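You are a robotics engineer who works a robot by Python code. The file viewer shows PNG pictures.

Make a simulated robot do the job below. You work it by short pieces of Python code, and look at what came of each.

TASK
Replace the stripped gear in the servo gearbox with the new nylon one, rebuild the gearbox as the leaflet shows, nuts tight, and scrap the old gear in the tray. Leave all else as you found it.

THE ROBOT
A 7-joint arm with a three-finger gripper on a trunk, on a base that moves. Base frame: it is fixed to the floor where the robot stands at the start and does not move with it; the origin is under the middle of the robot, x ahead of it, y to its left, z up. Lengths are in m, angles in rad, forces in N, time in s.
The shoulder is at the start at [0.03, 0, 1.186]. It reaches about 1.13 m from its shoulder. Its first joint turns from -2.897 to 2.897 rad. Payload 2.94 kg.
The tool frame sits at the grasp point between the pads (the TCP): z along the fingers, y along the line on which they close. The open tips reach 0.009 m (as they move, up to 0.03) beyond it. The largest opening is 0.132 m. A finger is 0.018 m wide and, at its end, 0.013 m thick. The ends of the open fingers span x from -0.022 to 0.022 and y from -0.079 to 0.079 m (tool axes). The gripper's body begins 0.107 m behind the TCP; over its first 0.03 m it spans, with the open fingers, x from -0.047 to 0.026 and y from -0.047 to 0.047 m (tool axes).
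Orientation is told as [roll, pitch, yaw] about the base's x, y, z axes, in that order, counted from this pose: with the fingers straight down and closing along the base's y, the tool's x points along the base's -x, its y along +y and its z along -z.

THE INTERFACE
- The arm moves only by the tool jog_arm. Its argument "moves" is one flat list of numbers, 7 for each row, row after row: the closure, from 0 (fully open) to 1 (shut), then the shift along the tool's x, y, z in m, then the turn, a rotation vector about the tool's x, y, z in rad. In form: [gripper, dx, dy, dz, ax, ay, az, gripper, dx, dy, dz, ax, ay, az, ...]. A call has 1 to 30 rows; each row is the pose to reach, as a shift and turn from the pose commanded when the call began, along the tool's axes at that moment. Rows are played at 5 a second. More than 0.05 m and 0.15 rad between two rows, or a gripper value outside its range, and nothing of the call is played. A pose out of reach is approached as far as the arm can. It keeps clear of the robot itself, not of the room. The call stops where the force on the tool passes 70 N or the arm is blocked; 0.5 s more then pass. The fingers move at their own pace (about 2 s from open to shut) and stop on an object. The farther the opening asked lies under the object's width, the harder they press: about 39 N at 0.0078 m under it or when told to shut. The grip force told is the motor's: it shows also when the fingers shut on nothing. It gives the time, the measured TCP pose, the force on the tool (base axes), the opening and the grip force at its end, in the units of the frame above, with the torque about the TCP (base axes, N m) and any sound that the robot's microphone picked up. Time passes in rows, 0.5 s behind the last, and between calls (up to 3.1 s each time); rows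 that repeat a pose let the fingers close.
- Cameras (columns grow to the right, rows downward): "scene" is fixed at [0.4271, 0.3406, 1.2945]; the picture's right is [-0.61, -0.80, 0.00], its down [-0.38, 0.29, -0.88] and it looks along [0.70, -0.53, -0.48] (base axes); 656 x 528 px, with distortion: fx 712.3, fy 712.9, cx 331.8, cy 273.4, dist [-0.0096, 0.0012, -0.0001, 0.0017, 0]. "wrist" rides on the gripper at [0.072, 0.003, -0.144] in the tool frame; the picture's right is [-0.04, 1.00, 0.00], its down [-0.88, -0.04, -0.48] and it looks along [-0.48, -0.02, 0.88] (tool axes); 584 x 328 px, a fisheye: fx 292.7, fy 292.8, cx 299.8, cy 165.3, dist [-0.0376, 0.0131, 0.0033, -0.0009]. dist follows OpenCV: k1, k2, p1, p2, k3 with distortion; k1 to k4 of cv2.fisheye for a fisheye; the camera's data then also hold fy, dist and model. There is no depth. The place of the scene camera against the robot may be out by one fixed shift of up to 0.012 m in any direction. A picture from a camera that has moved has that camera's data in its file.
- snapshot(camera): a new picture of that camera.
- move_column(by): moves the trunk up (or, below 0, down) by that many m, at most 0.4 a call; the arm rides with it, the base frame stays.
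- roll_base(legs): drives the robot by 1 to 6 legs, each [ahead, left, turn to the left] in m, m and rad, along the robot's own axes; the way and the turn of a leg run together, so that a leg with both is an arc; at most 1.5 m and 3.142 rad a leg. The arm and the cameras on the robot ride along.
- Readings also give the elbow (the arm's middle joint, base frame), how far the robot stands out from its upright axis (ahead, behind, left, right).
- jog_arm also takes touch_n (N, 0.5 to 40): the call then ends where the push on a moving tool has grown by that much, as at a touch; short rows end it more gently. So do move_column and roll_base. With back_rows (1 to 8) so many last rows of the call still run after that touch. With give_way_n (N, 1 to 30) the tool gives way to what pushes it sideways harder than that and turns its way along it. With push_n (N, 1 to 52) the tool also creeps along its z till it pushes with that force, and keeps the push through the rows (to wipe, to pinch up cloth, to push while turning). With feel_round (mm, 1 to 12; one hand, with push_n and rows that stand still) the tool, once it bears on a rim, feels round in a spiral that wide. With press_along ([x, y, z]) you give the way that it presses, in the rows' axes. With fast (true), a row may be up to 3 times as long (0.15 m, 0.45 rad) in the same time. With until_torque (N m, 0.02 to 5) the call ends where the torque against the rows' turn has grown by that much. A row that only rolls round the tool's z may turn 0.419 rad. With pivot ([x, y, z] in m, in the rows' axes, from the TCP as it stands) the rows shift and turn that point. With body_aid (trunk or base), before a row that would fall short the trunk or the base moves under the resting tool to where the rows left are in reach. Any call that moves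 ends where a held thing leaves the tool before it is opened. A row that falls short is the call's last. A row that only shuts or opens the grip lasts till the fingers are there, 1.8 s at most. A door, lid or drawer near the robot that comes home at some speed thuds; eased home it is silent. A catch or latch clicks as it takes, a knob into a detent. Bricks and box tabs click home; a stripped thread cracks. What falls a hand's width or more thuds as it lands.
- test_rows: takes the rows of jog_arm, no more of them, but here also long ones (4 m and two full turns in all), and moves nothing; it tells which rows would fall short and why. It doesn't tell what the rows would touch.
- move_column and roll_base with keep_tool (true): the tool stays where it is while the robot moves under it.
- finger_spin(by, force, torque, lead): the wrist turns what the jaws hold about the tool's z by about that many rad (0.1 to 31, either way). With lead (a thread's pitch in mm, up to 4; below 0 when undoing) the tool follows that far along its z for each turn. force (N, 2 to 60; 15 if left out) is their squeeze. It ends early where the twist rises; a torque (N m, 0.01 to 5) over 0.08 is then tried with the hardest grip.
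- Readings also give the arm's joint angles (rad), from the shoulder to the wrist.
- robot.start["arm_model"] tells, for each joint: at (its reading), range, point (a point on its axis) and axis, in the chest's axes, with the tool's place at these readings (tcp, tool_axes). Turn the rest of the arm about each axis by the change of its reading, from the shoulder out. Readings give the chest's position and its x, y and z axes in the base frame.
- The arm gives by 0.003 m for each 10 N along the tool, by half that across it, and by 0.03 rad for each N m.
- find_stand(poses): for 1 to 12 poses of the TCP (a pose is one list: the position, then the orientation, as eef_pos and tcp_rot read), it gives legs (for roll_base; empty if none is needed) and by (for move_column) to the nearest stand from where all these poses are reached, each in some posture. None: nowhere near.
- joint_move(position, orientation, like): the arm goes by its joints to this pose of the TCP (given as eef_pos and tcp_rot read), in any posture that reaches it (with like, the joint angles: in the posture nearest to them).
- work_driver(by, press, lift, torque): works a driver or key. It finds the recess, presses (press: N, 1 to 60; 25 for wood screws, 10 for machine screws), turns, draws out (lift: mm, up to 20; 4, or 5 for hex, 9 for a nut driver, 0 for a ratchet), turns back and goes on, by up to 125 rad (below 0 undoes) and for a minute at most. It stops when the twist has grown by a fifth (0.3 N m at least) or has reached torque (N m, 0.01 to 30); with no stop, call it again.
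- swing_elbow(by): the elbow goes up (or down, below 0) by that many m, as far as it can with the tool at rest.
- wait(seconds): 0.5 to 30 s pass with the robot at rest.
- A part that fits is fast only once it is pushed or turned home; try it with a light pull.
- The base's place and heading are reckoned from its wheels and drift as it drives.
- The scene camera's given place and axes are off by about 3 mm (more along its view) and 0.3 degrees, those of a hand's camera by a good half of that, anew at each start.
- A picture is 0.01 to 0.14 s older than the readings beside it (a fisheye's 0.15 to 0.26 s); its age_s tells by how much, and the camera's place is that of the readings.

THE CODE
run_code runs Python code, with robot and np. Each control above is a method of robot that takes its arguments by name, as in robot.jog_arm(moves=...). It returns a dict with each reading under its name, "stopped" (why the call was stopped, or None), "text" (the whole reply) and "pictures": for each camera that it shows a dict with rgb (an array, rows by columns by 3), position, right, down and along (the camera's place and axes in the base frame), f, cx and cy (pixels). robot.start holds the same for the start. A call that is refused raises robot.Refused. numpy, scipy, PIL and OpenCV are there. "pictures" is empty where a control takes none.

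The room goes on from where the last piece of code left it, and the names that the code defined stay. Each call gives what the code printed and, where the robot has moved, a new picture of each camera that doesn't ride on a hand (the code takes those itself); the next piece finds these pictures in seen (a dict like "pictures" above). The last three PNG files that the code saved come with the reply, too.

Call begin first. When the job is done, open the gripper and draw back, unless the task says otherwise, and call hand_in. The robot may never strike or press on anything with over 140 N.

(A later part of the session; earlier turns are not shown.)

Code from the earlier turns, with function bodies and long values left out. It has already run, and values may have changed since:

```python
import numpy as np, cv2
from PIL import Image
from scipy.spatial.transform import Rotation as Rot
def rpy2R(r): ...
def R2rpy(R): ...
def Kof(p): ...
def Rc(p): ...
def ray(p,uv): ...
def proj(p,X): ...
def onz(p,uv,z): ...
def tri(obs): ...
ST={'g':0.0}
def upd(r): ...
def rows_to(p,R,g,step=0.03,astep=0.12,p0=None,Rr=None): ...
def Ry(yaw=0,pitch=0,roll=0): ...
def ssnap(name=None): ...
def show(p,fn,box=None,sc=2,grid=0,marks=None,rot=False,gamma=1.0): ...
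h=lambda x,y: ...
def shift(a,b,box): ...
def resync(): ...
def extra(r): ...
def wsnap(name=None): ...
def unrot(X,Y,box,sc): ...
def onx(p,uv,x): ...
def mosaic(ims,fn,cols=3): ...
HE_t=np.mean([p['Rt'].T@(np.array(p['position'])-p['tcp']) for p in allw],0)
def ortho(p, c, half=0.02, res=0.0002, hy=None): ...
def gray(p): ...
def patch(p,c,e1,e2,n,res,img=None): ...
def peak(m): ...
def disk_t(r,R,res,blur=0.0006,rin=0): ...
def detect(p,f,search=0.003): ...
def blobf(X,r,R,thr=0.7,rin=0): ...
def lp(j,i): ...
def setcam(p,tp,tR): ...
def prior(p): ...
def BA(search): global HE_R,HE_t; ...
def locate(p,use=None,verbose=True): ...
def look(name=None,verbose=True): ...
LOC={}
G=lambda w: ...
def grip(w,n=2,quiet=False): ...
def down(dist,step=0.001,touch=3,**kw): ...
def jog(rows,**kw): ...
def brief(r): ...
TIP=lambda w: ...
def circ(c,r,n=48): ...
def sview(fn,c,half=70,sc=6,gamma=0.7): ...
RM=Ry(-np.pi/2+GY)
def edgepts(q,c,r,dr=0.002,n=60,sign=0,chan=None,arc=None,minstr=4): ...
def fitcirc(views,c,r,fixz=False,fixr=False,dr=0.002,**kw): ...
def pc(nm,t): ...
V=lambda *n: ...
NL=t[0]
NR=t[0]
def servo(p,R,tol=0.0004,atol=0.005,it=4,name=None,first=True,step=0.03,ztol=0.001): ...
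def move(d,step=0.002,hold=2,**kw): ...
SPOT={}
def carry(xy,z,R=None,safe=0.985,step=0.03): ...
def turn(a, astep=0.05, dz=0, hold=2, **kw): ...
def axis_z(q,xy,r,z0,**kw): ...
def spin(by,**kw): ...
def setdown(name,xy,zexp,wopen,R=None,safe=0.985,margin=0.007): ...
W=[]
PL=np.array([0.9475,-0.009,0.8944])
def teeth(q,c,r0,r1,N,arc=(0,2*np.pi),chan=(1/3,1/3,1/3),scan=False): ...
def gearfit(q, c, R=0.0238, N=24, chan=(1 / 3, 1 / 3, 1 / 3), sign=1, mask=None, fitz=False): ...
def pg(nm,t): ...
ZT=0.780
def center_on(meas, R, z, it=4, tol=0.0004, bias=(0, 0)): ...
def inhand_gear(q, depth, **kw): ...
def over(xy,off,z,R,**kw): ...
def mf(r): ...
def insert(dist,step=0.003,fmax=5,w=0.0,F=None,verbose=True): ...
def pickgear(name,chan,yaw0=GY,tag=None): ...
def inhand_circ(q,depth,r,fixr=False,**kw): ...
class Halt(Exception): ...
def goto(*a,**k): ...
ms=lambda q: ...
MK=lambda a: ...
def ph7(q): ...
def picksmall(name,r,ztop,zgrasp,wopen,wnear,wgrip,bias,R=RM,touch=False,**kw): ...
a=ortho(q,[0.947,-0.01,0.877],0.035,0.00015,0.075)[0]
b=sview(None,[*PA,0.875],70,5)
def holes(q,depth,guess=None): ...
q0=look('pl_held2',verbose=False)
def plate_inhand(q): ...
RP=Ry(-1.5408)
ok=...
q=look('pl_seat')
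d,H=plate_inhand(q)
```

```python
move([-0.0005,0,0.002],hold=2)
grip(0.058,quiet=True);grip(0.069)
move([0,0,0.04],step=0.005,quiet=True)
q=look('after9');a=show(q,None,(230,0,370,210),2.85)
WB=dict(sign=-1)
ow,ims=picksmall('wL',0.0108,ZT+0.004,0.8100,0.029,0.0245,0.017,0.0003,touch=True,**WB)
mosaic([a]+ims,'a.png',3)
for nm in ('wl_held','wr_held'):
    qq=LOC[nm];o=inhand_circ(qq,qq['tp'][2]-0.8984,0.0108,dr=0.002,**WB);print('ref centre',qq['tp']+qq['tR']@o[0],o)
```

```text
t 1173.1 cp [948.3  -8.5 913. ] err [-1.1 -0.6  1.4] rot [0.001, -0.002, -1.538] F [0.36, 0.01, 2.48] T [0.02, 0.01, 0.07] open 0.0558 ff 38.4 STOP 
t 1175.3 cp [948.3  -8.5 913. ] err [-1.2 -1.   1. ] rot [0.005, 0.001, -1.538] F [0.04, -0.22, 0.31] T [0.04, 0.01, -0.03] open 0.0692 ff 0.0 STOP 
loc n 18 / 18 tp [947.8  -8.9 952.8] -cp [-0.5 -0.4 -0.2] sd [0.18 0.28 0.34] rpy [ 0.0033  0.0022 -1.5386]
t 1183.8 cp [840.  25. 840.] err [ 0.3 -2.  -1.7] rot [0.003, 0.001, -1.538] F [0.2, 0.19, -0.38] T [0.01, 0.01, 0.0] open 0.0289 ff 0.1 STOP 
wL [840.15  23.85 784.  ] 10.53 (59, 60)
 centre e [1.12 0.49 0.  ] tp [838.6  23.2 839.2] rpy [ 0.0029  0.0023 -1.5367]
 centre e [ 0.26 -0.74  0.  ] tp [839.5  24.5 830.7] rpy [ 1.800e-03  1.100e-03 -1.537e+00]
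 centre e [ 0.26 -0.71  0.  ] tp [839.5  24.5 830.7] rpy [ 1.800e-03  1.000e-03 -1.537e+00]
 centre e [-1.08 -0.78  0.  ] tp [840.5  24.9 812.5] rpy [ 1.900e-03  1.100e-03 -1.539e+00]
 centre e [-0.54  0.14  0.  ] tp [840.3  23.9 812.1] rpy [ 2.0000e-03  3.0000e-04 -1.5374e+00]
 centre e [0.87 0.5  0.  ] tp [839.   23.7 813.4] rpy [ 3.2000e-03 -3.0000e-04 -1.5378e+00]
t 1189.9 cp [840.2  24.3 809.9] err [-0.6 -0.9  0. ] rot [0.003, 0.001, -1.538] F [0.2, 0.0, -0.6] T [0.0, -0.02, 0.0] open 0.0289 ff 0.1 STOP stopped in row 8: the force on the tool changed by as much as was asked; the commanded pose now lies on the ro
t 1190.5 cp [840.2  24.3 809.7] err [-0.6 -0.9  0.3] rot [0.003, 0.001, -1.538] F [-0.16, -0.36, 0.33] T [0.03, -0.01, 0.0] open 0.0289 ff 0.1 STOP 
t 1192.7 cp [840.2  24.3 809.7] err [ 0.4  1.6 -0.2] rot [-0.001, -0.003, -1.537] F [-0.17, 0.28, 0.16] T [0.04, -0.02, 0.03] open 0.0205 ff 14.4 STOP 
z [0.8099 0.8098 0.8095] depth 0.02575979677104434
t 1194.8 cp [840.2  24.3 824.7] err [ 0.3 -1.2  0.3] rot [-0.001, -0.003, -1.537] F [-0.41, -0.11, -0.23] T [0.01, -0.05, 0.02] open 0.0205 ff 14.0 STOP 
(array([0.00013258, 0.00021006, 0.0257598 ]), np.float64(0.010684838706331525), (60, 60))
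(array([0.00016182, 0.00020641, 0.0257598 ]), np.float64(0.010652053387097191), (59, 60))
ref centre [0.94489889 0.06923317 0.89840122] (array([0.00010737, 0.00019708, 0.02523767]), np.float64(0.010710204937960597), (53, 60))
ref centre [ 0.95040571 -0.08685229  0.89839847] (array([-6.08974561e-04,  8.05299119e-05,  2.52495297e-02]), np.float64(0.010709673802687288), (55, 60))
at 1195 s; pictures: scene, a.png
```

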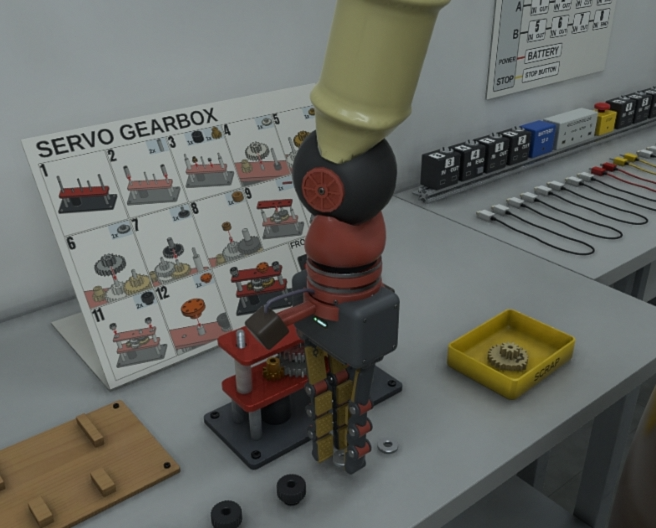

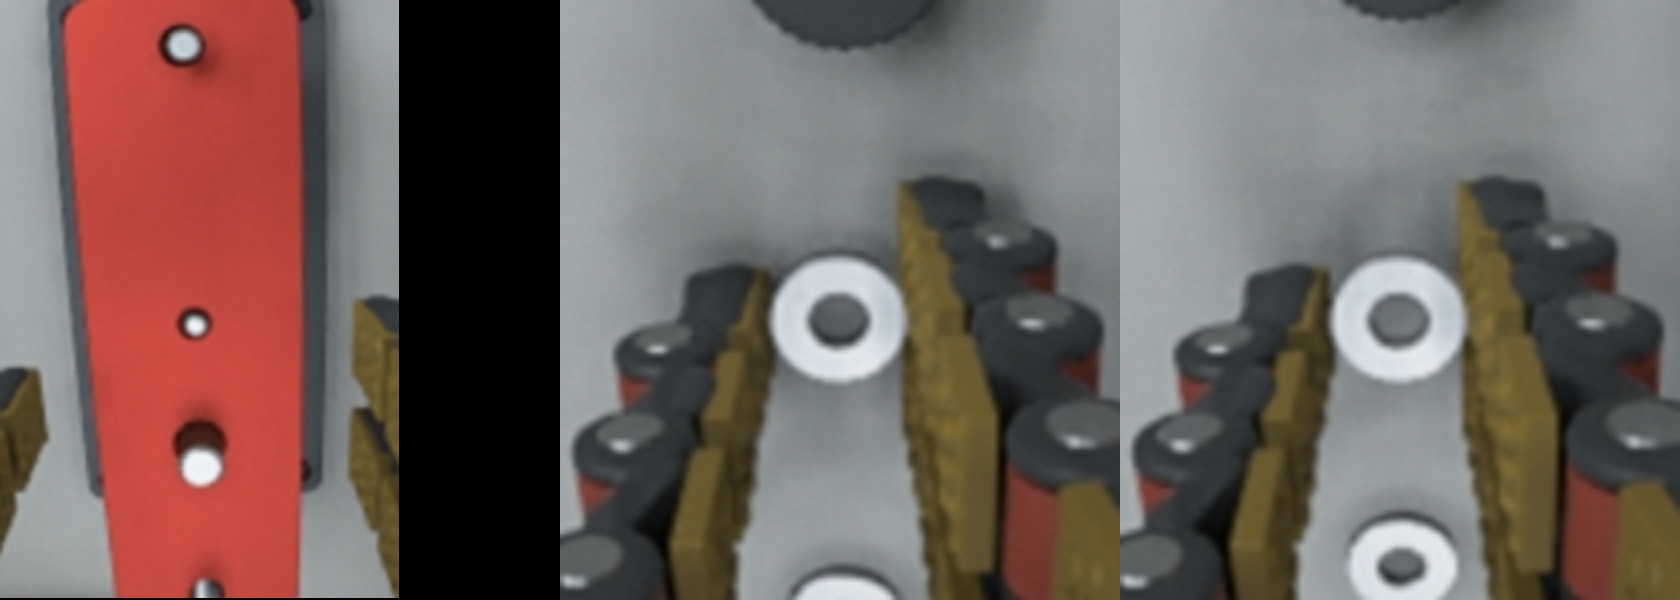

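```python
t=fitcirc([LOC['after9'],LOC['pl_above'],W[0],W[1],LOC['wl_touch'],W[6]],[*NL[:2],0.909],0.0033,sign=-1,dr=0.0012);pc('studL',t)
t=fitcirc([LOC['after9'],LOC['pl_above'],W[4],W[5],LOC['wr_touch']],[*NR[:2],0.909],0.0033,sign=-1,dr=0.0012);pc('studR',t)
SL=np.array([0.9453,0.0688]);SR=np.array([0.9499,-0.0868])
def putwasher(S,ow,tag):
    goto([ST['cp'][0],ST['cp'][1],0.965],step=0.015,quiet=True)
    goto([*(S+ST['off'][:2]),0.965],RM,step=0.02,quiet=True)
    q=over(S,ow,0.9425,RM,step=0.005,it=6,tol=0.00035,name=tag+'_over')
    print(inhand_circ(q,ow[2],0.0108,dr=0.002,**WB),ST['r']['opening'],ST['r']['finger_force'])
    assert ST['r']['finger_force']>8
    r=move([0,0,0],hold=2)
    ok=insert(0.007,step=0.001,fmax=2.5,w=0.1)
    if ok: ok=insert(0.015,step=0.0015,fmax=2,w=0.1)
    q=look(tag+'_seat')
    return [show(q,None,(230,40,370,210),4),sview(None,[*S,0.9],50,6.8)]
ST['off']=np.array([0.0005,0.0008,0.0003])
mosaic(putwasher(SL,ow,'wL'),'a.png',2)
```

```text
studL [945.5   69.11 910.11] 2.86 (245, 360)
studR [949.88 -86.61 910.37] 2.86 (236, 299)
 servo n 19 e [ 0.4  -0.4  -0.46] a [ 4.3  3.1 -4.4] sd [0.19 0.16 0.23]
 servo n 19 e [ 0.02 -0.58 -0.64] a [-0.3 -3.9  4.4] sd [0.19 0.17 0.23]
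 servo n 19 e [ 0.23  0.47 -0.06] a [-1.2  7.2 -3.8] sd [0.22 0.16 0.26]
 servo n 19 e [0.39 0.17 0.04] a [ 0.6  0.3 -0.1] sd [0.19 0.16 0.23]
 servo n 19 e [-0.23 -0.16  0.12] a [0.6 0.7 0.1] sd [0.19 0.17 0.23]
(array([0.00010457, 0.00027406, 0.0257598 ]), np.float64(0.010666146363304891), (59, 60)) 0.0205 14.7
t 1204.5 cp [946.4  69.1 941.9] err [-1.   0.8  0.7] rot [0.002, 0.0, -1.542] F [-0.54, 0.1, -0.17] T [0.02, 0.02, -0.01] open 0.0205 ff 14.6 STOP 
  z 940.9 xy [946.4  69.1] F [ 0.02 -0.36 -0.11] T [0.01, -0.01, 0.0] 
  z 939.9 xy [946.4  69.1] F [-0.17  0.12 -0.26] T [-0.02, -0.02, -0.02] 
  z 938.9 xy [946.4  69.1] F [ 0.02  0.16 -0.28] T [0.03, 0.0, 0.01] 
  z 937.9 xy [946.4  69.1] F [ 0.11  0.17 -0.41] T [0.04, -0.01, -0.01] 
  z 936.9 xy [946.4  69.1] F [-0.38 -0.13 -0.22] T [-0.01, 0.05, 0.01] 
  z 935.9 xy [946.4  69.1] F [-1.64 -0.55  0.05] T [-0.02, 0.07, -0.01] 
  z 934.9 xy [946.2  69.1] F [-1.4  -0.73  0.27] T [-0.03, 0.02, 0.02] 
  z 933.4 xy [946.  69.] F [-0.67  0.35  0.11] T [0.01, 0.0, -0.03] 
  z 931.9 xy [946.  69.] F [-0.15  0.26 -0.19] T [-0.01, 0.01, 0.03] 
  z 930.4 xy [946.  69.] F [-1.13 -0.76 -0.11] T [-0.02, 0.03, -0.01] 
  z 928.9 xy [945.9  68.9] F [ 0.03  0.36 -0.14] T [0.0, 0.0, 0.0] 
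  z 927.4 xy [945.9  68.9] F [-0.4   0.91  0.34] T [-0.02, 0.01, 0.01] 
  z 925.9 xy [945.9  69. ] F [-0.79  0.26  0.13] T [0.0, 0.01, 0.02] 
  z 924.4 xy [945.8  69. ] F [ 0.05 -0.52 -0.18] T [0.0, 0.02, 0.03] 
  z 922.9 xy [945.8  69. ] F [0.01 0.47 0.81] T [0.01, 0.04, -0.01] 
  z 921.4 xy [945.8  69. ] F [-0.99 -0.41  4.65] T [-0.04, 0.07, -0.04] 
loc n 18 / 18 tp [945.3  68.8 923.9] -cp [-0.5 -0.3  2.5] sd [0.18 0.17 0.24] rpy [-1.3000e-03 -7.0000e-04 -1.5423e+00]
at 1222 s; pictures: scene, a.png
```

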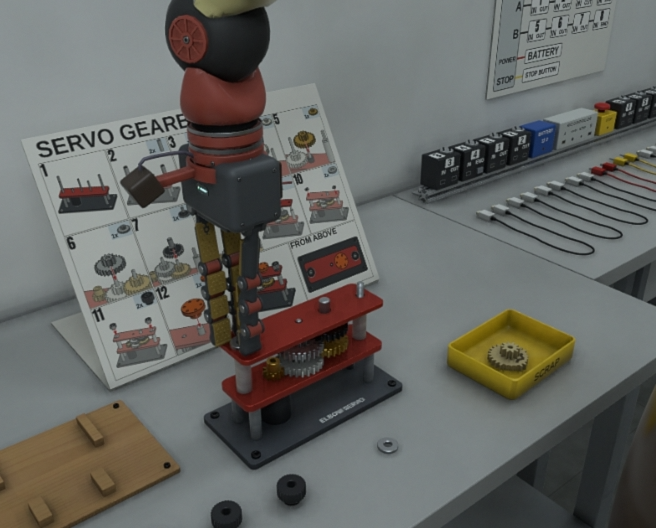

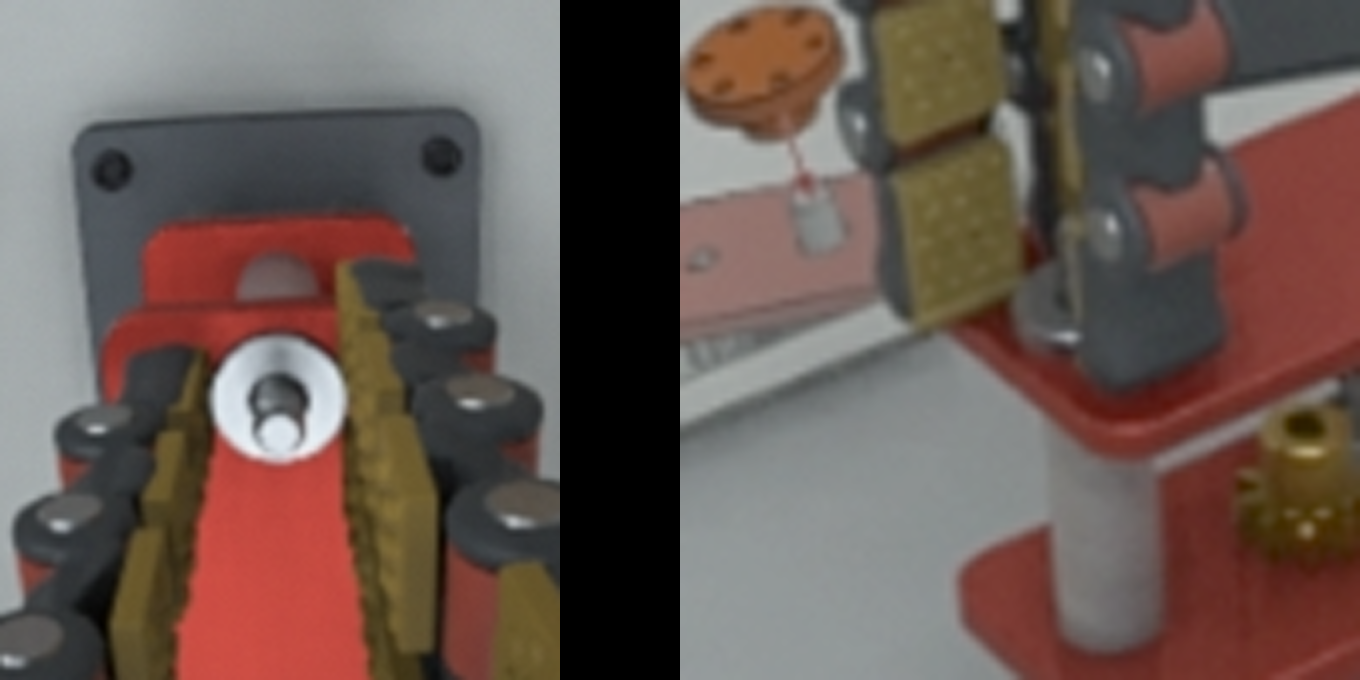

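```python
move([0,0,0.0018],hold=2)
grip(0.0235,quiet=True);grip(0.030)
move([0,0,0.03],step=0.005,quiet=True)
q=look('afterwL');a=show(q,None,(230,60,370,210),4)
ow,ims=picksmall('wR',0.0108,ZT+0.004,0.8100,0.029,0.0245,0.017,0.0003,touch=True,**WB)
ST['off']=np.array([0.0005,0.0008,0.0003])
ims2=putwasher(SR,ow,'wR')
mosaic([a,ims[1]]+ims2,'a.png',2)
```

```text
t 1222.8 cp [945.8  69.  923.2] err [-1.4 -1.   0.5] rot [0.002, 0.0, -1.542] F [-0.33, 0.88, 2.47] T [0.02, 0.01, -0.02] open 0.0205 ff 14.6 STOP 
t 1224.7 cp [945.8  69.  923.2] err [-1.7 -0.8  0.8] rot [0.0, -0.002, -1.542] F [0.08, -0.19, 0.92] T [0.02, 0.02, 0.04] open 0.0306 ff 0.0 STOP 
loc n 21 / 21 tp [946.4  68.5 954.8] -cp [ 0.6 -0.6  1.6] sd [0.17 0.17 0.22] rpy [-1.0000e-04 -1.3000e-03 -1.5419e+00]
t 1231.7 cp [840. -35. 840.] err [-0.9 -1.7  0.5] rot [0.001, 0.002, -1.541] F [0.18, 0.27, -0.33] T [0.02, -0.03, -0.01] open 0.0291 ff 0.1 STOP 
wR [840.26 -36.31 784.  ] 10.54 (60, 60)
 centre e [ 0.75 -0.07  0.  ] tp [839.2 -36.4 839.4] rpy [ 0.      0.0042 -1.5411]
 centre e [-0.72  0.12  0.  ] tp [840.8 -36.4 832.3] rpy [ 0.0016  0.0032 -1.5418]
 centre e [-0.71  0.13  0.  ] tp [840.8 -36.4 832.3] rpy [ 0.0016  0.0034 -1.5418]
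 centre e [-0.2  -0.97  0.  ] tp [839.8 -35.  814. ] rpy [ 9.0000e-04  1.0000e-03 -1.5416e+00]
 centre e [-0.12 -0.36  0.  ] tp [839.6 -35.7 814.5] rpy [ 1.1000e-03  9.0000e-04 -1.5419e+00]
t 1237.6 cp [839.9 -35.6 810.4] err [-0.3 -0.5  0. ] rot [0.001, 0.002, -1.541] F [-1.1, 0.2, 1.0] T [0.02, 0.04, -0.02] open 0.0291 ff 0.4 STOP stopped in row 12: the force on the tool changed by as much as was asked; the commanded pose now lies on the r
t 1238.2 cp [839.9 -35.6 810.2] err [-0.3 -0.5  0.2] rot [0.001, 0.002, -1.541] F [-0.69, -0.28, 1.92] T [0.0, 0.02, -0.02] open 0.0291 ff 0.2 STOP 
t 1240.8 cp [839.9 -35.6 810.2] err [ 1.8  0.  -0.6] rot [0.008, -0.001, -1.541] F [-0.05, -0.12, 1.03] T [0.05, 0.01, -0.01] open 0.0208 ff 16.3 STOP 
z [0.8099 0.8095 0.8095] depth 0.025644858930846448
t 1242.9 cp [839.9 -35.6 825.2] err [ 0.1 -0.6 -1.5] rot [0.008, -0.001, -1.541] F [-0.09, -0.18, 0.32] T [0.0, -0.01, -0.02] open 0.0208 ff 15.5 STOP 
(array([-0.00020007,  0.00012951,  0.02564486]), np.float64(0.010652119962538975), (59, 60))
(array([-0.00015806,  0.00011875,  0.02564486]), np.float64(0.01061416615330112), (59, 60))
 servo n 15 e [ 0.38 -1.13  0.98] a [ 2.6  4.9 -0.4] sd [0.18 0.3  0.36]
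 servo n 15 e [0.07 0.48 0.07] a [ 2.   5.7 -0.1] sd [0.18 0.3  0.36]
 servo n 15 e [-0.31  0.13 -0.5 ] a [-1.8 -2.   0.4] sd [0.17 0.25 0.34]
(array([1.63313335e-05, 1.38246629e-04, 2.56448589e-02]), np.float64(0.010588825425111456), (56, 60)) 0.0208 16.2
t 1251.4 cp [950.7 -86.5 943.7] err [-1.   0.   0.1] rot [0.0, 0.001, -1.54] F [0.03, 0.07, -0.52] T [0.03, -0.01, 0.02] open 0.0208 ff 15.6 STOP 
  z 942.7 xy [950.7 -86.5] F [ 0.06 -0.04  0.23] T [-0.02, -0.02, -0.02] 
  z 941.7 xy [950.7 -86.5] F [-0.12 -0.29 -0.23] T [0.0, -0.04, 0.02] 
  z 940.7 xy [950.7 -86.5] F [ 0.23 -0.2  -0.18] T [-0.02, 0.01, -0.01] 
  z 939.7 xy [950.7 -86.5] F [ 0.37  0.02 -0.01] T [0.06, -0.03, -0.02] 
  z 938.7 xy [950.7 -86.5] F [ 0.06  0.21 -0.38] T [0.0, 0.0, -0.01] 
  z 937.7 xy [950.7 -86.5] F [-0.54 -0.25  0.23] T [-0.01, 0.04, 0.0] 
  z 936.7 xy [950.7 -86.5] F [-1.14 -0.34  0.58] T [0.0, 0.01, 0.0] 
  z 935.2 xy [950.5 -86.5] F [-2.13 -0.58  0.09] T [-0.02, 0.04, -0.01] 
  z 933.7 xy [950.3 -86.5] F [-1.77  0.07  0.32] T [-0.04, 0.05, 0.0] 
  z 932.2 xy [950.1 -86.5] F [-1.08  0.5  -0.05] T [0.02, -0.01, -0.02] 
  z 930.7 xy [949.9 -86.5] F [ 0.27  0.43 -0.06] T [-0.02, -0.01, -0.01] 
  z 929.2 xy [949.9 -86.5] F [-0.08  0.   -0.23] T [0.0, 0.03, 0.01] 
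  z 927.7 xy [949.9 -86.5] F [-0.01 -0.33  0.09] T [0.0, -0.02, 0.0] 
  z 926.2 xy [949.9 -86.5] F [ 0.25  0.18 -0.33] T [0.01, 0.0, -0.01] 
  z 924.7 xy [949.9 -86.5] F [ 0.02 -0.51  0.03] T [0.03, -0.04, -0.02] 
  z 923.2 xy [949.9 -86.5] F [-0.22  0.    0.79] T [0.01, 0.03, 0.01] 
  z 921.7 xy [949.9 -86.5] F [-0.52 -0.83  4.03] T [-0.02, 0.04, 0.03] 
loc n 13 / 14 tp [950.1 -86.6 923.4] -cp [ 0.2 -0.1  1.6] sd [0.18 0.29 0.35] rpy [-1.4000e-03  8.0000e-04 -1.5423e+00]
at 1270 s; pictures: scene, a.png
```

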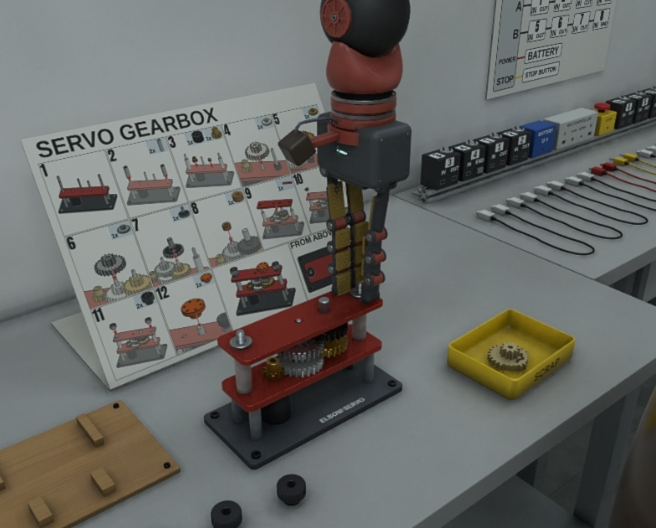

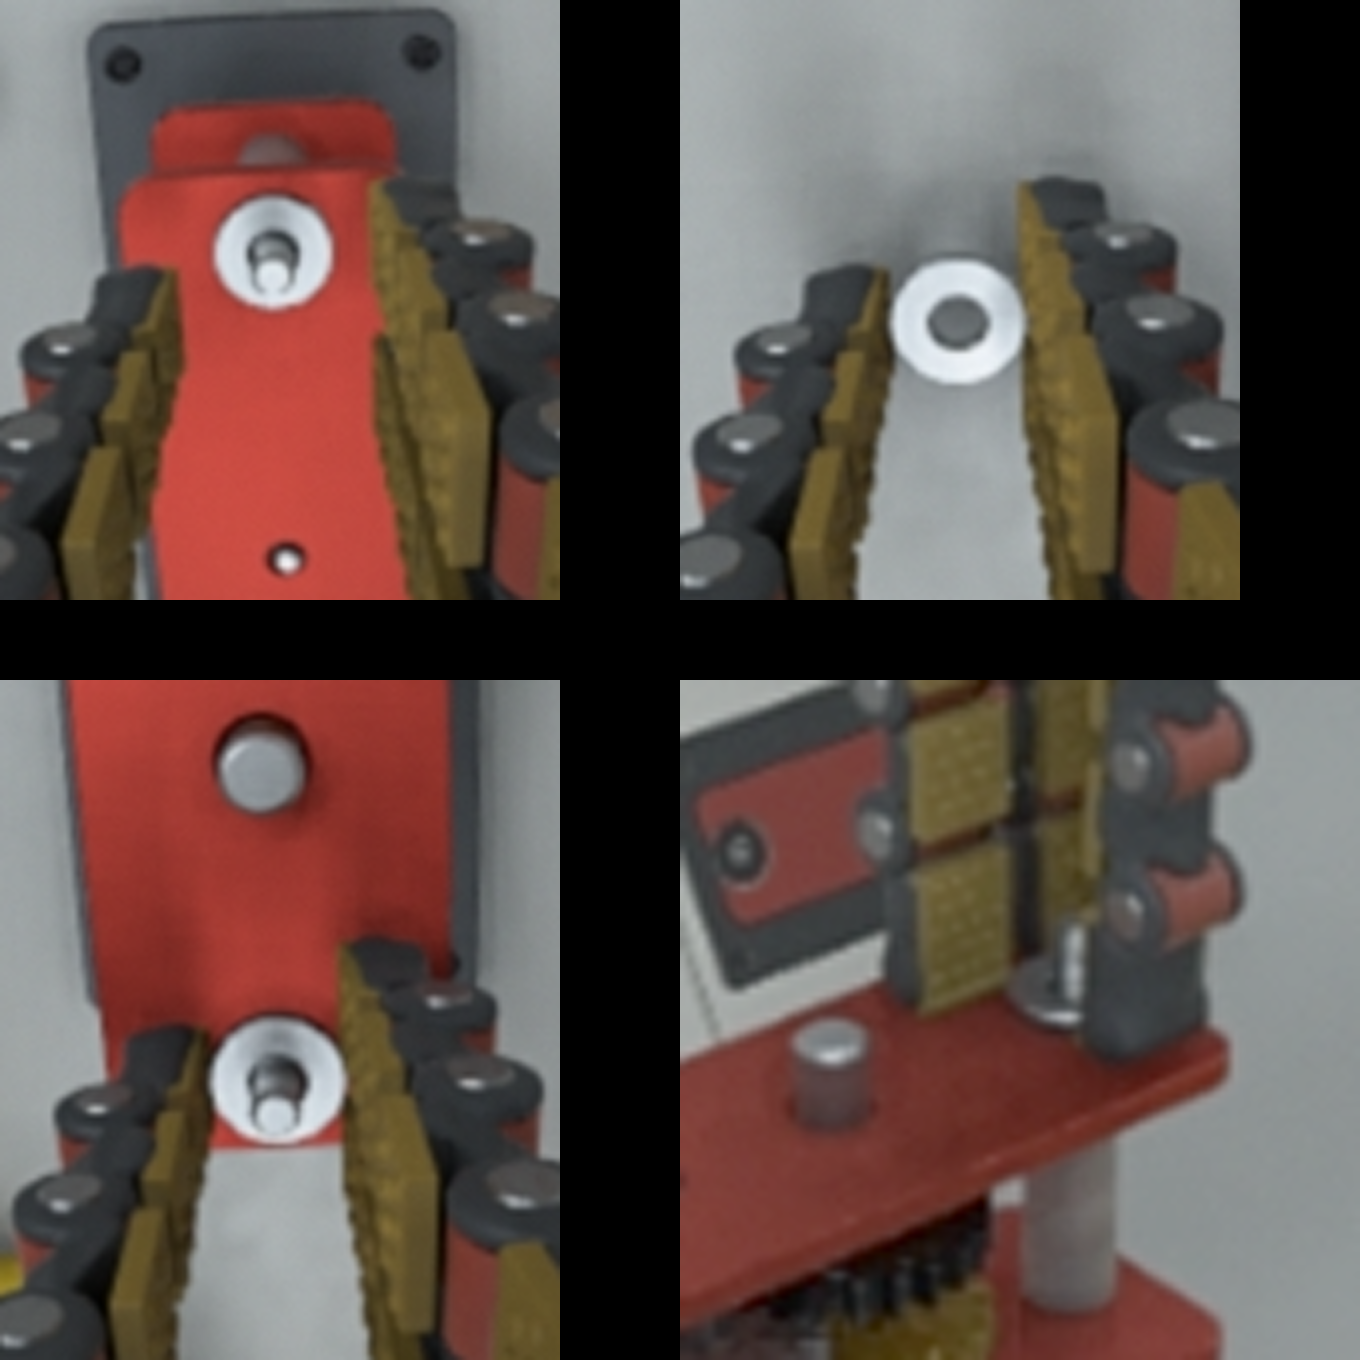

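```python
move([0,0,0.0016],hold=2)
grip(0.0235,quiet=True);grip(0.030)
move([0,0,0.03],step=0.005,quiet=True)
q=look('afterwR');a=show(q,None,(230,60,370,210),4)
NB=dict(sign=1,minstr=2)
def picknut(name):
    p0=SPOT[name][0];ztop=ZT+0.0186
    grip(0.042,quiet=True)
    carry(p0[:2],0.845,RM,safe=0.965)
    q=look(verbose=False);c=np.array([q['tp'][0],q['tp'][1],ztop])
    c=fitcirc([q],c,0.0136,fixz=True,fixr=True,dr=0.004,sign=1)[0]
    ms=lambda q:fitcirc([q],c,0.0045,fixz=True,dr=0.002,**NB)[0]
    t=fitcirc([q],c,0.0045,fixz=True,dr=0.002,**NB);pc(name,t);c=t[0]
    q,c=center_on(ms,RM,0.836,it=2,bias=(0.0003,0))
    q,c=center_on(ms,RM,0.8150,it=5,bias=(0.0003,0),tol=0.0003)
    zs=[q['tp'][2]]
    grip(0.031,quiet=True);zs.append(look(verbose=False)['tp'][2]);rr=grip(0.019,3)
    q0=look(name+'_held2',verbose=False);zs.append(q0['tp'][2]);depth=np.mean(zs)-ztop;print('z',np.round(zs,4),'depth',depth)
    rr=move([0,0,0.015],step=0.002)
    q1=look(name+'_up2',verbose=False)
    for k in (q0,q1): print(inhand_circ(k,depth,0.0045,dr=0.0015,**NB))
    return inhand_circ(q1,depth,0.0045,dr=0.0015,**NB)[0],[show(k,None,(230,60,370,210),4) for k in (q0,q1)]
on,ims=picknut('nutL')
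mosaic([a]+ims,'a.png',3)
for nm in ('nl_held','nr_held'):
    qq=LOC[nm];o=inhand_circ(qq,qq['tp'][2]-0.917,0.0045,dr=0.0015,**NB);print('ref centre',qq['tp']+qq['tR']@o[0],o)
```

```text
t 1270.8 cp [949.9 -86.5 923.3] err [-0.8  0.3 -0. ] rot [0.001, 0.001, -1.54] F [0.21, -0.36, 1.6] T [-0.02, -0.02, 0.01] open 0.0208 ff 15.6 STOP 
t 1272.9 cp [949.9 -86.5 923.3] err [-0.4  0.5  0.3] rot [0.0, -0.001, -1.54] F [0.48, -0.2, 2.5] T [-0.02, 0.0, 0.02] open 0.0303 ff 0.2 STOP 
loc n 15 / 16 tp [949.7 -87.5 953. ] -cp [-0.2 -1.  -0.3] sd [0.19 0.31 0.36] rpy [-3.1000e-03  3.0000e-04 -1.5401e+00]
t 1281.2 cp [850. 150. 845.] err [-1.5  0.3 -1.5] rot [0.003, -0.005, -1.545] F [-0.04, 0.62, -0.42] T [-0.02, -0.01, 0.01] open 0.042 ff 0.1 STOP 
nutL [849.23 148.86 798.6 ] 4.85 (54, 60)
 centre e [-0.56 -0.76  0.  ] tp [849.4 149.8 843.7] rpy [ 5.0000e-04 -2.6000e-03 -1.5427e+00]
 centre e [-0.51  0.36  0.  ] tp [849.1 148.8 835. ] rpy [ 0.0024 -0.0025 -1.5426]
 centre e [-0.52  0.33  0.  ] tp [849.1 148.8 835. ] rpy [ 0.0024 -0.0025 -1.5426]
 centre e [-0.    0.27  0.  ] tp [849.  148.6 814.5] rpy [ 0.0018 -0.0025 -1.5425]
t 1286.0 cp [848.9 149.6 815. ] err [-0.   1.  -0.2] rot [0.006, 0.0, -1.541] F [-0.31, 0.03, 1.19] T [0.01, 0.02, -0.03] open 0.027 ff 36.6 STOP 
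z [0.8145 0.8149 0.8151] depth 0.01621866670689842
t 1288.1 cp [848.9 149.6 830. ] err [ 0.1 -0.4 -1.5] rot [0.006, 0.0, -1.541] F [-0.44, -0.09, -0.01] T [0.02, -0.03, -0.02] open 0.027 ff 37.2 STOP 
(array([-0.00013563,  0.00011322,  0.01621867]), np.float64(0.0049007215660429515), (48, 60))
(array([-1.18463659e-04,  9.39616343e-05,  1.62186667e-02]), np.float64(0.004894366692947028), (50, 60))
ref centre [0.94558333 0.06944525 0.9170015 ] (array([-0.00023802,  0.00016974,  0.01588372]), np.float64(0.0053543437906841355), (29, 59))
ref centre [ 0.94994677 -0.08692434  0.91699988] (array([8.85670006e-05, 1.64198109e-04, 1.64411935e-02]), np.float64(0.004834935873873995), (39, 44))
at 1288 s; pictures: scene, a.png
```

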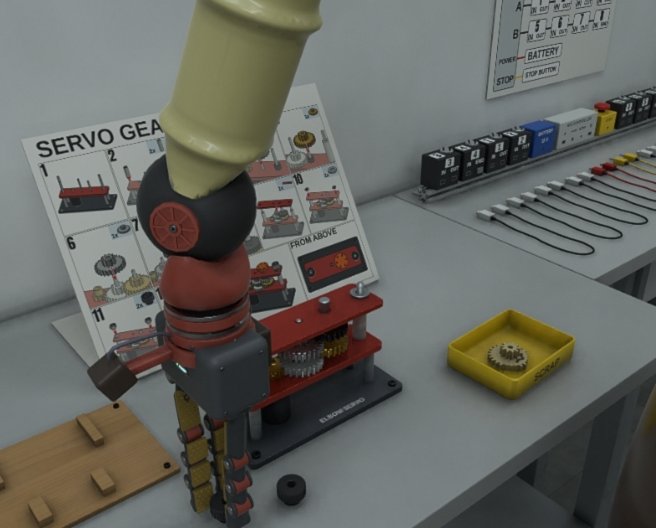

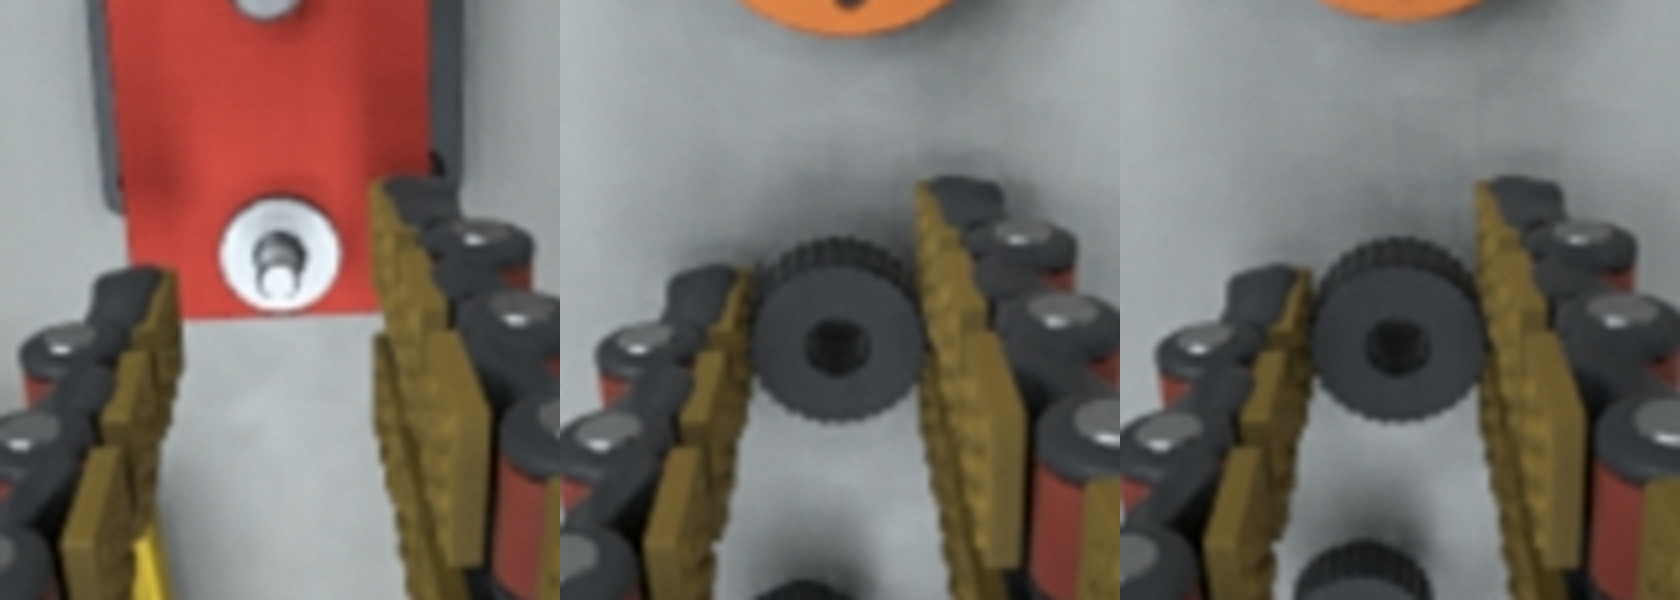

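```python
RPl=Ry(np.pi/2)
def putnut(S,on,tag):
    goto([ST['cp'][0],ST['cp'][1],0.98],step=0.015,quiet=True)
    goto([*(S+ST['off'][:2]),0.98],Ry(0),step=0.02,astep=0.14,quiet=True)
    goto([*(S+ST['off'][:2]),0.975],RPl,step=0.02,astep=0.14,quiet=True)
    q=over(S,on,0.958,RPl,step=0.005,it=2)
    q=over(S,on,0.948,RPl,step=0.005,it=6,tol=0.00035,name=tag+'_over')
    print(inhand_circ(q,on[2],0.0045,dr=0.0015,**NB),ST['r']['opening'],ST['r']['finger_force'])
    assert ST['r']['finger_force']>20
    r=move([0,0,0],hold=2)
    ok=insert(0.016,step=0.001,fmax=3.5,w=0.2)
    q=look(tag+'_seat');print('nut top z',q['tp'][2]-on[2])
    return [show(q,None,(230,40,370,210),4),sview(None,[*S,0.91],50,6.8)]
SL=np.array([0.9453,0.0689]);SR=np.array([0.9498,-0.0867])
ST['off']=np.array([0.0003,0.0003,0.0003])
mosaic(putnut(SL,on,'nL'),'a.png',2)
```

```text
servo n 13 e [ 0.65 -1.    0.66] a [ 2.4  5.  -0.4] sd [0.21 0.27 0.3 ]
 servo n 13 e [ 1.29 -0.11 -0.14] a [ 2.4  4.6 -0.4] sd [0.22 0.27 0.31]
 servo n 13 e [-0.37  1.02 -0.73] a [ 2.   4.5 -1.1] sd [0.19 0.25 0.3 ]
 servo n 13 e [-0.42  0.02 -0.03] a [ 2.1  4.8 -1. ] sd [0.2  0.25 0.3 ]
 servo n 13 e [-0.52 -0.13 -0.11] a [ 1.9  4.9 -0.7] sd [0.2  0.26 0.31]
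 servo n 13 e [ 0.16 -0.08 -0.44] a [-2.1 -3.8  0. ] sd [0.19 0.25 0.3 ]
(array([-2.61126654e-05,  8.52353703e-05,  1.62186667e-02]), np.float64(0.004764499888914216), (42, 60)) 0.027 37.4
t 1302.9 cp [946.6  68.9 948. ] err [-1.6  0.6  0.1] rot [0.004, 0.0, 1.571] F [0.11, 0.19, 0.02] T [0.01, 0.03, -0.01] open 0.027 ff 37.2 STOP 
  z 947.0 xy [946.6  68.9] F [ 0.05  0.2  -0.27] T [0.0, -0.02, 0.0] 
  z 946.0 xy [946.6  68.9] F [ 0.12 -0.14 -0.26] T [-0.01, -0.01, 0.0] 
  z 945.0 xy [946.6  68.9] F [ 0.27  0.16 -0.02] T [0.0, 0.02, 0.03] 
  z 944.0 xy [946.6  68.9] F [-0.12  0.47 -0.16] T [0.04, -0.01, -0.01] 
  z 943.0 xy [946.6  68.9] F [-0.33  0.2  -0.39] T [-0.02, 0.04, -0.01] 
  z 942.0 xy [946.6  68.9] F [-0.06  0.92  0.01] T [0.06, -0.01, 0.01] 
  z 941.0 xy [946.6  69. ] F [-0.94  0.36 -0.38] T [0.0, 0.02, -0.04] 
  z 940.0 xy [946.5  69. ] F [ 0.12  0.38 -0.7 ] T [0.0, 0.01, 0.05] 
  z 939.0 xy [946.5  69. ] F [-0.67  2.26 -0.78] T [0.08, -0.04, 0.01] 
  z 938.0 xy [946.5  69.3] F [-0.35  2.74  1.4 ] T [0.09, -0.04, 0.02] 
  z 937.0 xy [946.5  69.6] F [0.61 0.47 3.69] T [0.04, -0.04, 0.01] 
loc n 13 / 14 tp [945.4  69.3 938.3] -cp [-1.1 -0.3  1.3] sd [0.19 0.21 0.26] rpy [-2.0000e-04 -3.3000e-03  1.5715e+00]
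nut top z 0.9221008722990616
at 1315 s; pictures: scene, a.png
```

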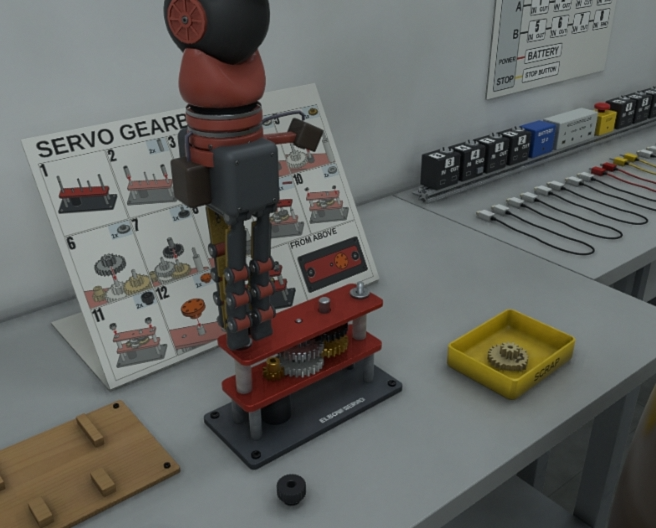

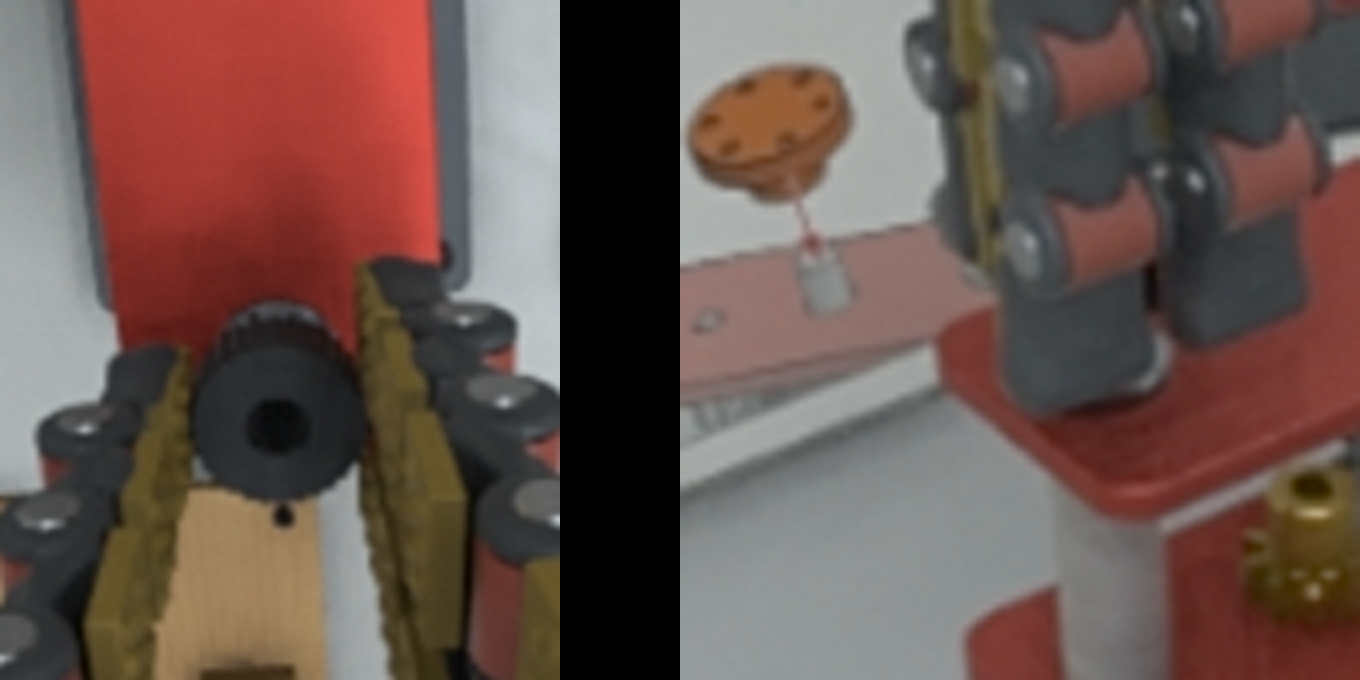

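```python
def screw(total,step=0.38,tmax=0.2,fz=None,astep=0.1):
    done=0;F=mf(ST['r'])
    while done<total-1e-6:
        a=min(step,total-done)
        lat=np.clip(np.where(np.abs(F[:2])>1.0,F[:2],0)*0.0001,-0.0004,0.0004)
        dz=a/6.283*0.00125+(0 if fz is None else np.clip((fz-F[2])*0.00015,-0.0004,0.0004))
        r=goto(ST['cp']+np.r_[lat,-dz],Rot.from_rotvec([0,0,-a]).as_matrix()@ST['cR'],astep=astep,hold=3,quiet=True);F=mf(r);done+=a
        print('  a',round(done,2),'yaw',r['tcp_rot'][2],'z',round(ST['cp'][2]*1000,1),'F',F,'Tz',r['ft_torque'][2],'j7',r['joint angles'][6])
        if r['ft_torque'][2]>tmax: return False
    return True
screw(3.7,fz=3.5)
q=look();print('nut top z',q['tp'][2]-on[2])
r=move([0,0,0.0025],step=0.001,hold=3);q=look();print('nut top z',q['tp'][2]-on[2])
```

```text
a 0.38 yaw 1.197 z 936.9 F [ 1.24 -0.74  3.68] Tz 0.03 j7 -0.75
  a 0.76 yaw 0.814 z 936.9 F [ 0.79 -2.65  2.22] Tz -0.01 j7 -0.361
  a 1.14 yaw 0.435 z 936.6 F [ 0.72 -3.54  4.71] Tz 0.0 j7 0.016
  a 1.52 yaw 0.048 z 936.7 F [-1.82 -0.95  2.81] Tz 0.04 j7 0.398
  a 1.9 yaw -0.326 z 936.6 F [-0.22 -2.67  2.49] Tz -0.03 j7 0.78
  a 2.28 yaw -0.709 z 936.3 F [-1.38 -2.52  5.25] Tz 0.02 j7 1.168
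  a 2.66 yaw -1.092 z 936.5 F [-0.05  2.48  2.55] Tz 0.01 j7 1.548
  a 3.04 yaw -1.468 z 936.3 F [-4.07  2.68  3.61] Tz 0.03 j7 1.925
  a 3.42 yaw -1.848 z 936.2 F [-0.86  2.19  2.2 ] Tz 0.04 j7 2.307
  a 3.7 yaw -2.129 z 936.0 F [-1.75  0.21  5.15] Tz 0.04 j7 2.588
loc n 15 / 15 tp [945.   68.4 936.8] -cp [-0.9 -0.8  0.8] sd [0.26 0.13 0.24] rpy [ 0.0055 -0.0027 -2.1274]
nut top z 0.9205927735989864
t 1331.2 cp [945.9  69.2 938.5] err [-0.5  0.8 -1.2] rot [0.006, -0.002, -2.125] F [-0.38, 1.73, -2.7] T [0.01, -0.01, 0.02] open 0.027 ff 37.1 STOP 
loc n 15 / 15 tp [945.1  68.4 936.9] -cp [-0.8 -0.8 -1.6] sd [0.27 0.13 0.24] rpy [ 0.0052 -0.0026 -2.1265]
nut top z 0.9206777431505218
at 1331 s; pictures: scene
```

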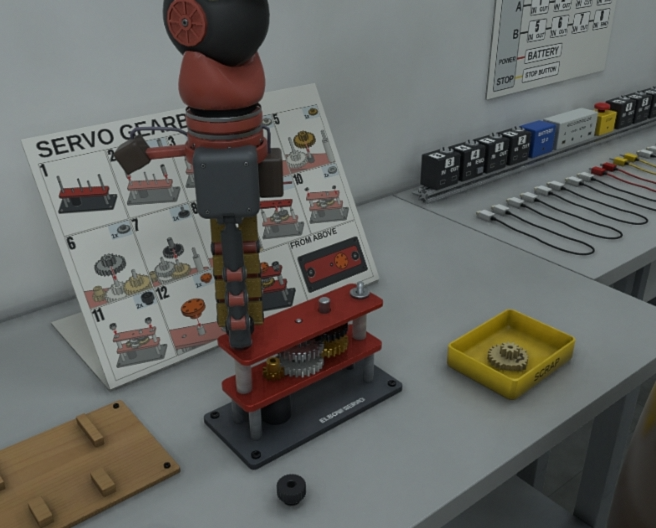

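```python
move([0,0,-0.0015],hold=2)
grip(0.038)
goto(ST['cp'],Ry(-0.6),astep=0.14,quiet=True)
ST['off']=np.array([0.0008,0.0005,0.0])
q=servo([SL[0],SL[1],0.9365],Ry(0.3),it=3)
r=spin(25,force=15,lead=1.25)
q=look('nL_spun');print(axis_z(q,SL,0.0046,0.918,dr=0.0015,**NB))
mosaic([show(q,None,(230,40,370,210),4),sview(None,[*SL,0.91],50,6.8)],'a.png',2)
```

```text
t 1331.9 cp [945.9  69.2 937. ] err [-0.6  0.8  0.3] rot [0.006, -0.002, -2.125] F [-0.11, 2.52, 0.3] T [0.0, 0.02, -0.01] open 0.027 ff 37.3 STOP 
t 1332.9 cp [945.9  69.2 937. ] err [-1.2  0.4  0. ] rot [0.004, -0.003, -2.125] F [-0.11, 0.82, 0.34] T [-0.01, -0.03, 0.0] open 0.0377 ff 0.1 STOP 
 servo n 22 e [-0.42  0.03  0.76] a [ 3.  -1.3 -2.2] sd [0.14 0.12 0.17]
 servo n 22 e [0.33 0.04 0.06] a [ 2.9 -1.  -2.3] sd [0.14 0.13 0.18]
  >> mean force: [0.09, 0.07, -0.35]
  >> fingers rolled: 18.151
  >> strokes: 7
t 1398.7 cp [944.7  70.  933.5] err [0. 0. 0.] rot [0.007, -0.004, -2.153] F [0.09, 0.07, -0.35] T [0.0, -0.01, -0.02] open 0.0406 ff 0.1 STOP 
loc n 15 / 15 tp [945.1  69.3 933.2] -cp [ 0.4 -0.7 -0.3] sd [0.25 0.13 0.25] rpy [ 0.0053 -0.003  -2.1528]
(np.float64(918.23), array([ 0.08, -0.06, -0.01]), (32, 43))
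at 1399 s; pictures: scene, a.png
```

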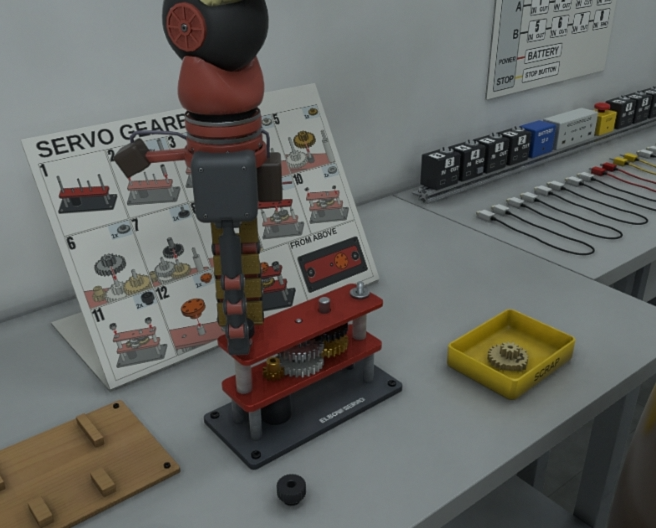

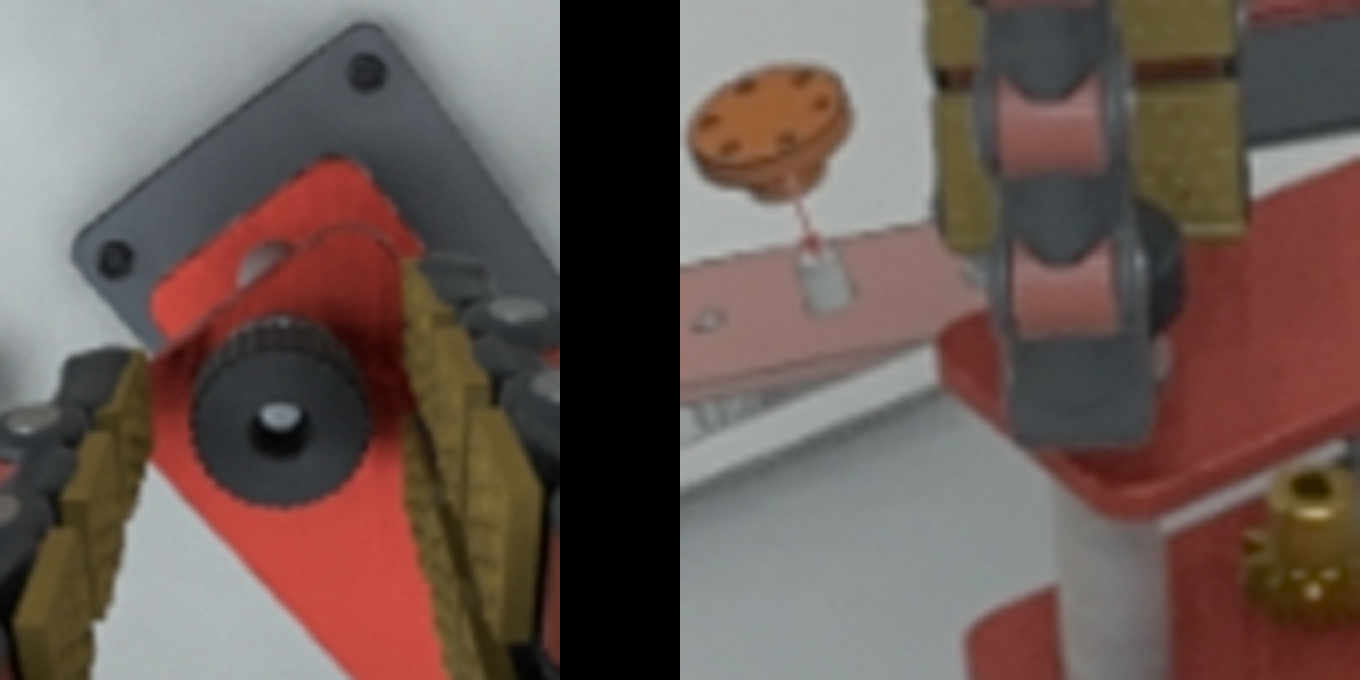

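```python
def regrip(S,z,yaw=1.5):
    if ST['r']['opening']<0.033: grip(0.038,quiet=True)
    y0=R2rpy(ST['cR'])[2]
    goto(ST['cp'],Ry((y0+yaw)/2),astep=0.14,quiet=True,hold=0)
    goto(ST['cp'],Ry(yaw),astep=0.14,quiet=True)
    q=servo([S[0],S[1],z],Ry(yaw),it=3,first=False,tol=0.0005)
    grip(0.031,quiet=True);return grip(0.019,3)
regrip(SL,0.9335)
screw(3.6,step=0.2,tmax=0.16,astep=0.07)
```

```text
servo n 0 e [-1.15 -1.26 -0.01] a [-7.6 -0.4 -2.5] sd [1. 1. 1.]
 servo n 16 e [ 0.96  1.1  -0.95] a [ 2.1 -0.9 -7.9] sd [0.17 0.17 0.22]
 servo n 16 e [-0.31 -0.07 -0.14] a [-3.2  2.4  1.5] sd [0.17 0.17 0.22]
t 1408.9 cp [944.3  69.6 932.8] err [1.3 1.4 0.3] rot [-0.001, -0.001, 1.498] F [-0.2, 0.49, 0.17] T [0.08, -0.04, -0.04] open 0.0268 ff 29.8 STOP 
  a 0.2 yaw 1.301 z 932.8 F [1.31 1.95 0.1 ] Tz 0.06 j7 -0.857
  a 0.4 yaw 1.099 z 932.7 F [2.82 0.34 0.17] Tz 0.01 j7 -0.651
  a 0.6 yaw 0.899 z 932.7 F [ 2.46 -0.6   0.23] Tz 0.05 j7 -0.452
  a 0.8 yaw 0.706 z 932.7 F [ 2.49 -2.58  0.19] Tz 0.0 j7 -0.257
  a 1.0 yaw 0.501 z 932.6 F [ 2.05 -2.94  0.03] Tz 0.0 j7 -0.054
  a 1.2 yaw 0.301 z 932.6 F [0.91 2.17 0.32] Tz 0.02 j7 0.138
  a 1.4 yaw 0.103 z 932.5 F [0.93 2.5  0.03] Tz 0.02 j7 0.335
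  a 1.6 yaw -0.099 z 932.5 F [-1.28 -0.09  0.06] Tz 0.01 j7 0.539
  a 1.8 yaw -0.301 z 932.5 F [-2.53 -0.76  0.08] Tz 0.04 j7 0.738
  a 2.0 yaw -0.499 z 932.4 F [-1.78 -2.02 -0.08] Tz 0.04 j7 0.939
  a 2.2 yaw -0.7 z 932.4 F [-1.7  -0.75 -0.19] Tz 0.04 j7 1.138
  a 2.4 yaw -0.899 z 932.3 F [-0.07 -4.01 -0.26] Tz 0.06 j7 1.339
  a 2.6 yaw -1.098 z 932.3 F [-2.35 -1.55 -0.05] Tz 0.11 j7 1.538
  a 2.8 yaw -1.295 z 932.3 F [-0.41  0.61  0.01] Tz 0.06 j7 1.73
  a 3.0 yaw -1.496 z 932.2 F [-1.92 -0.42 -0.58] Tz 0.08 j7 1.932
  a 3.2 yaw -1.696 z 932.2 F [-0.34  1.68 -0.07] Tz 0.08 j7 2.133
  a 3.4 yaw -1.896 z 932.2 F [ 2.88 -0.39  0.28] Tz 0.12 j7 2.337
  a 3.6 yaw -2.096 z 932.1 F [ 0.86  1.78 -0.18] Tz 0.11 j7 2.534
at 1432 s; pictures: scene
```

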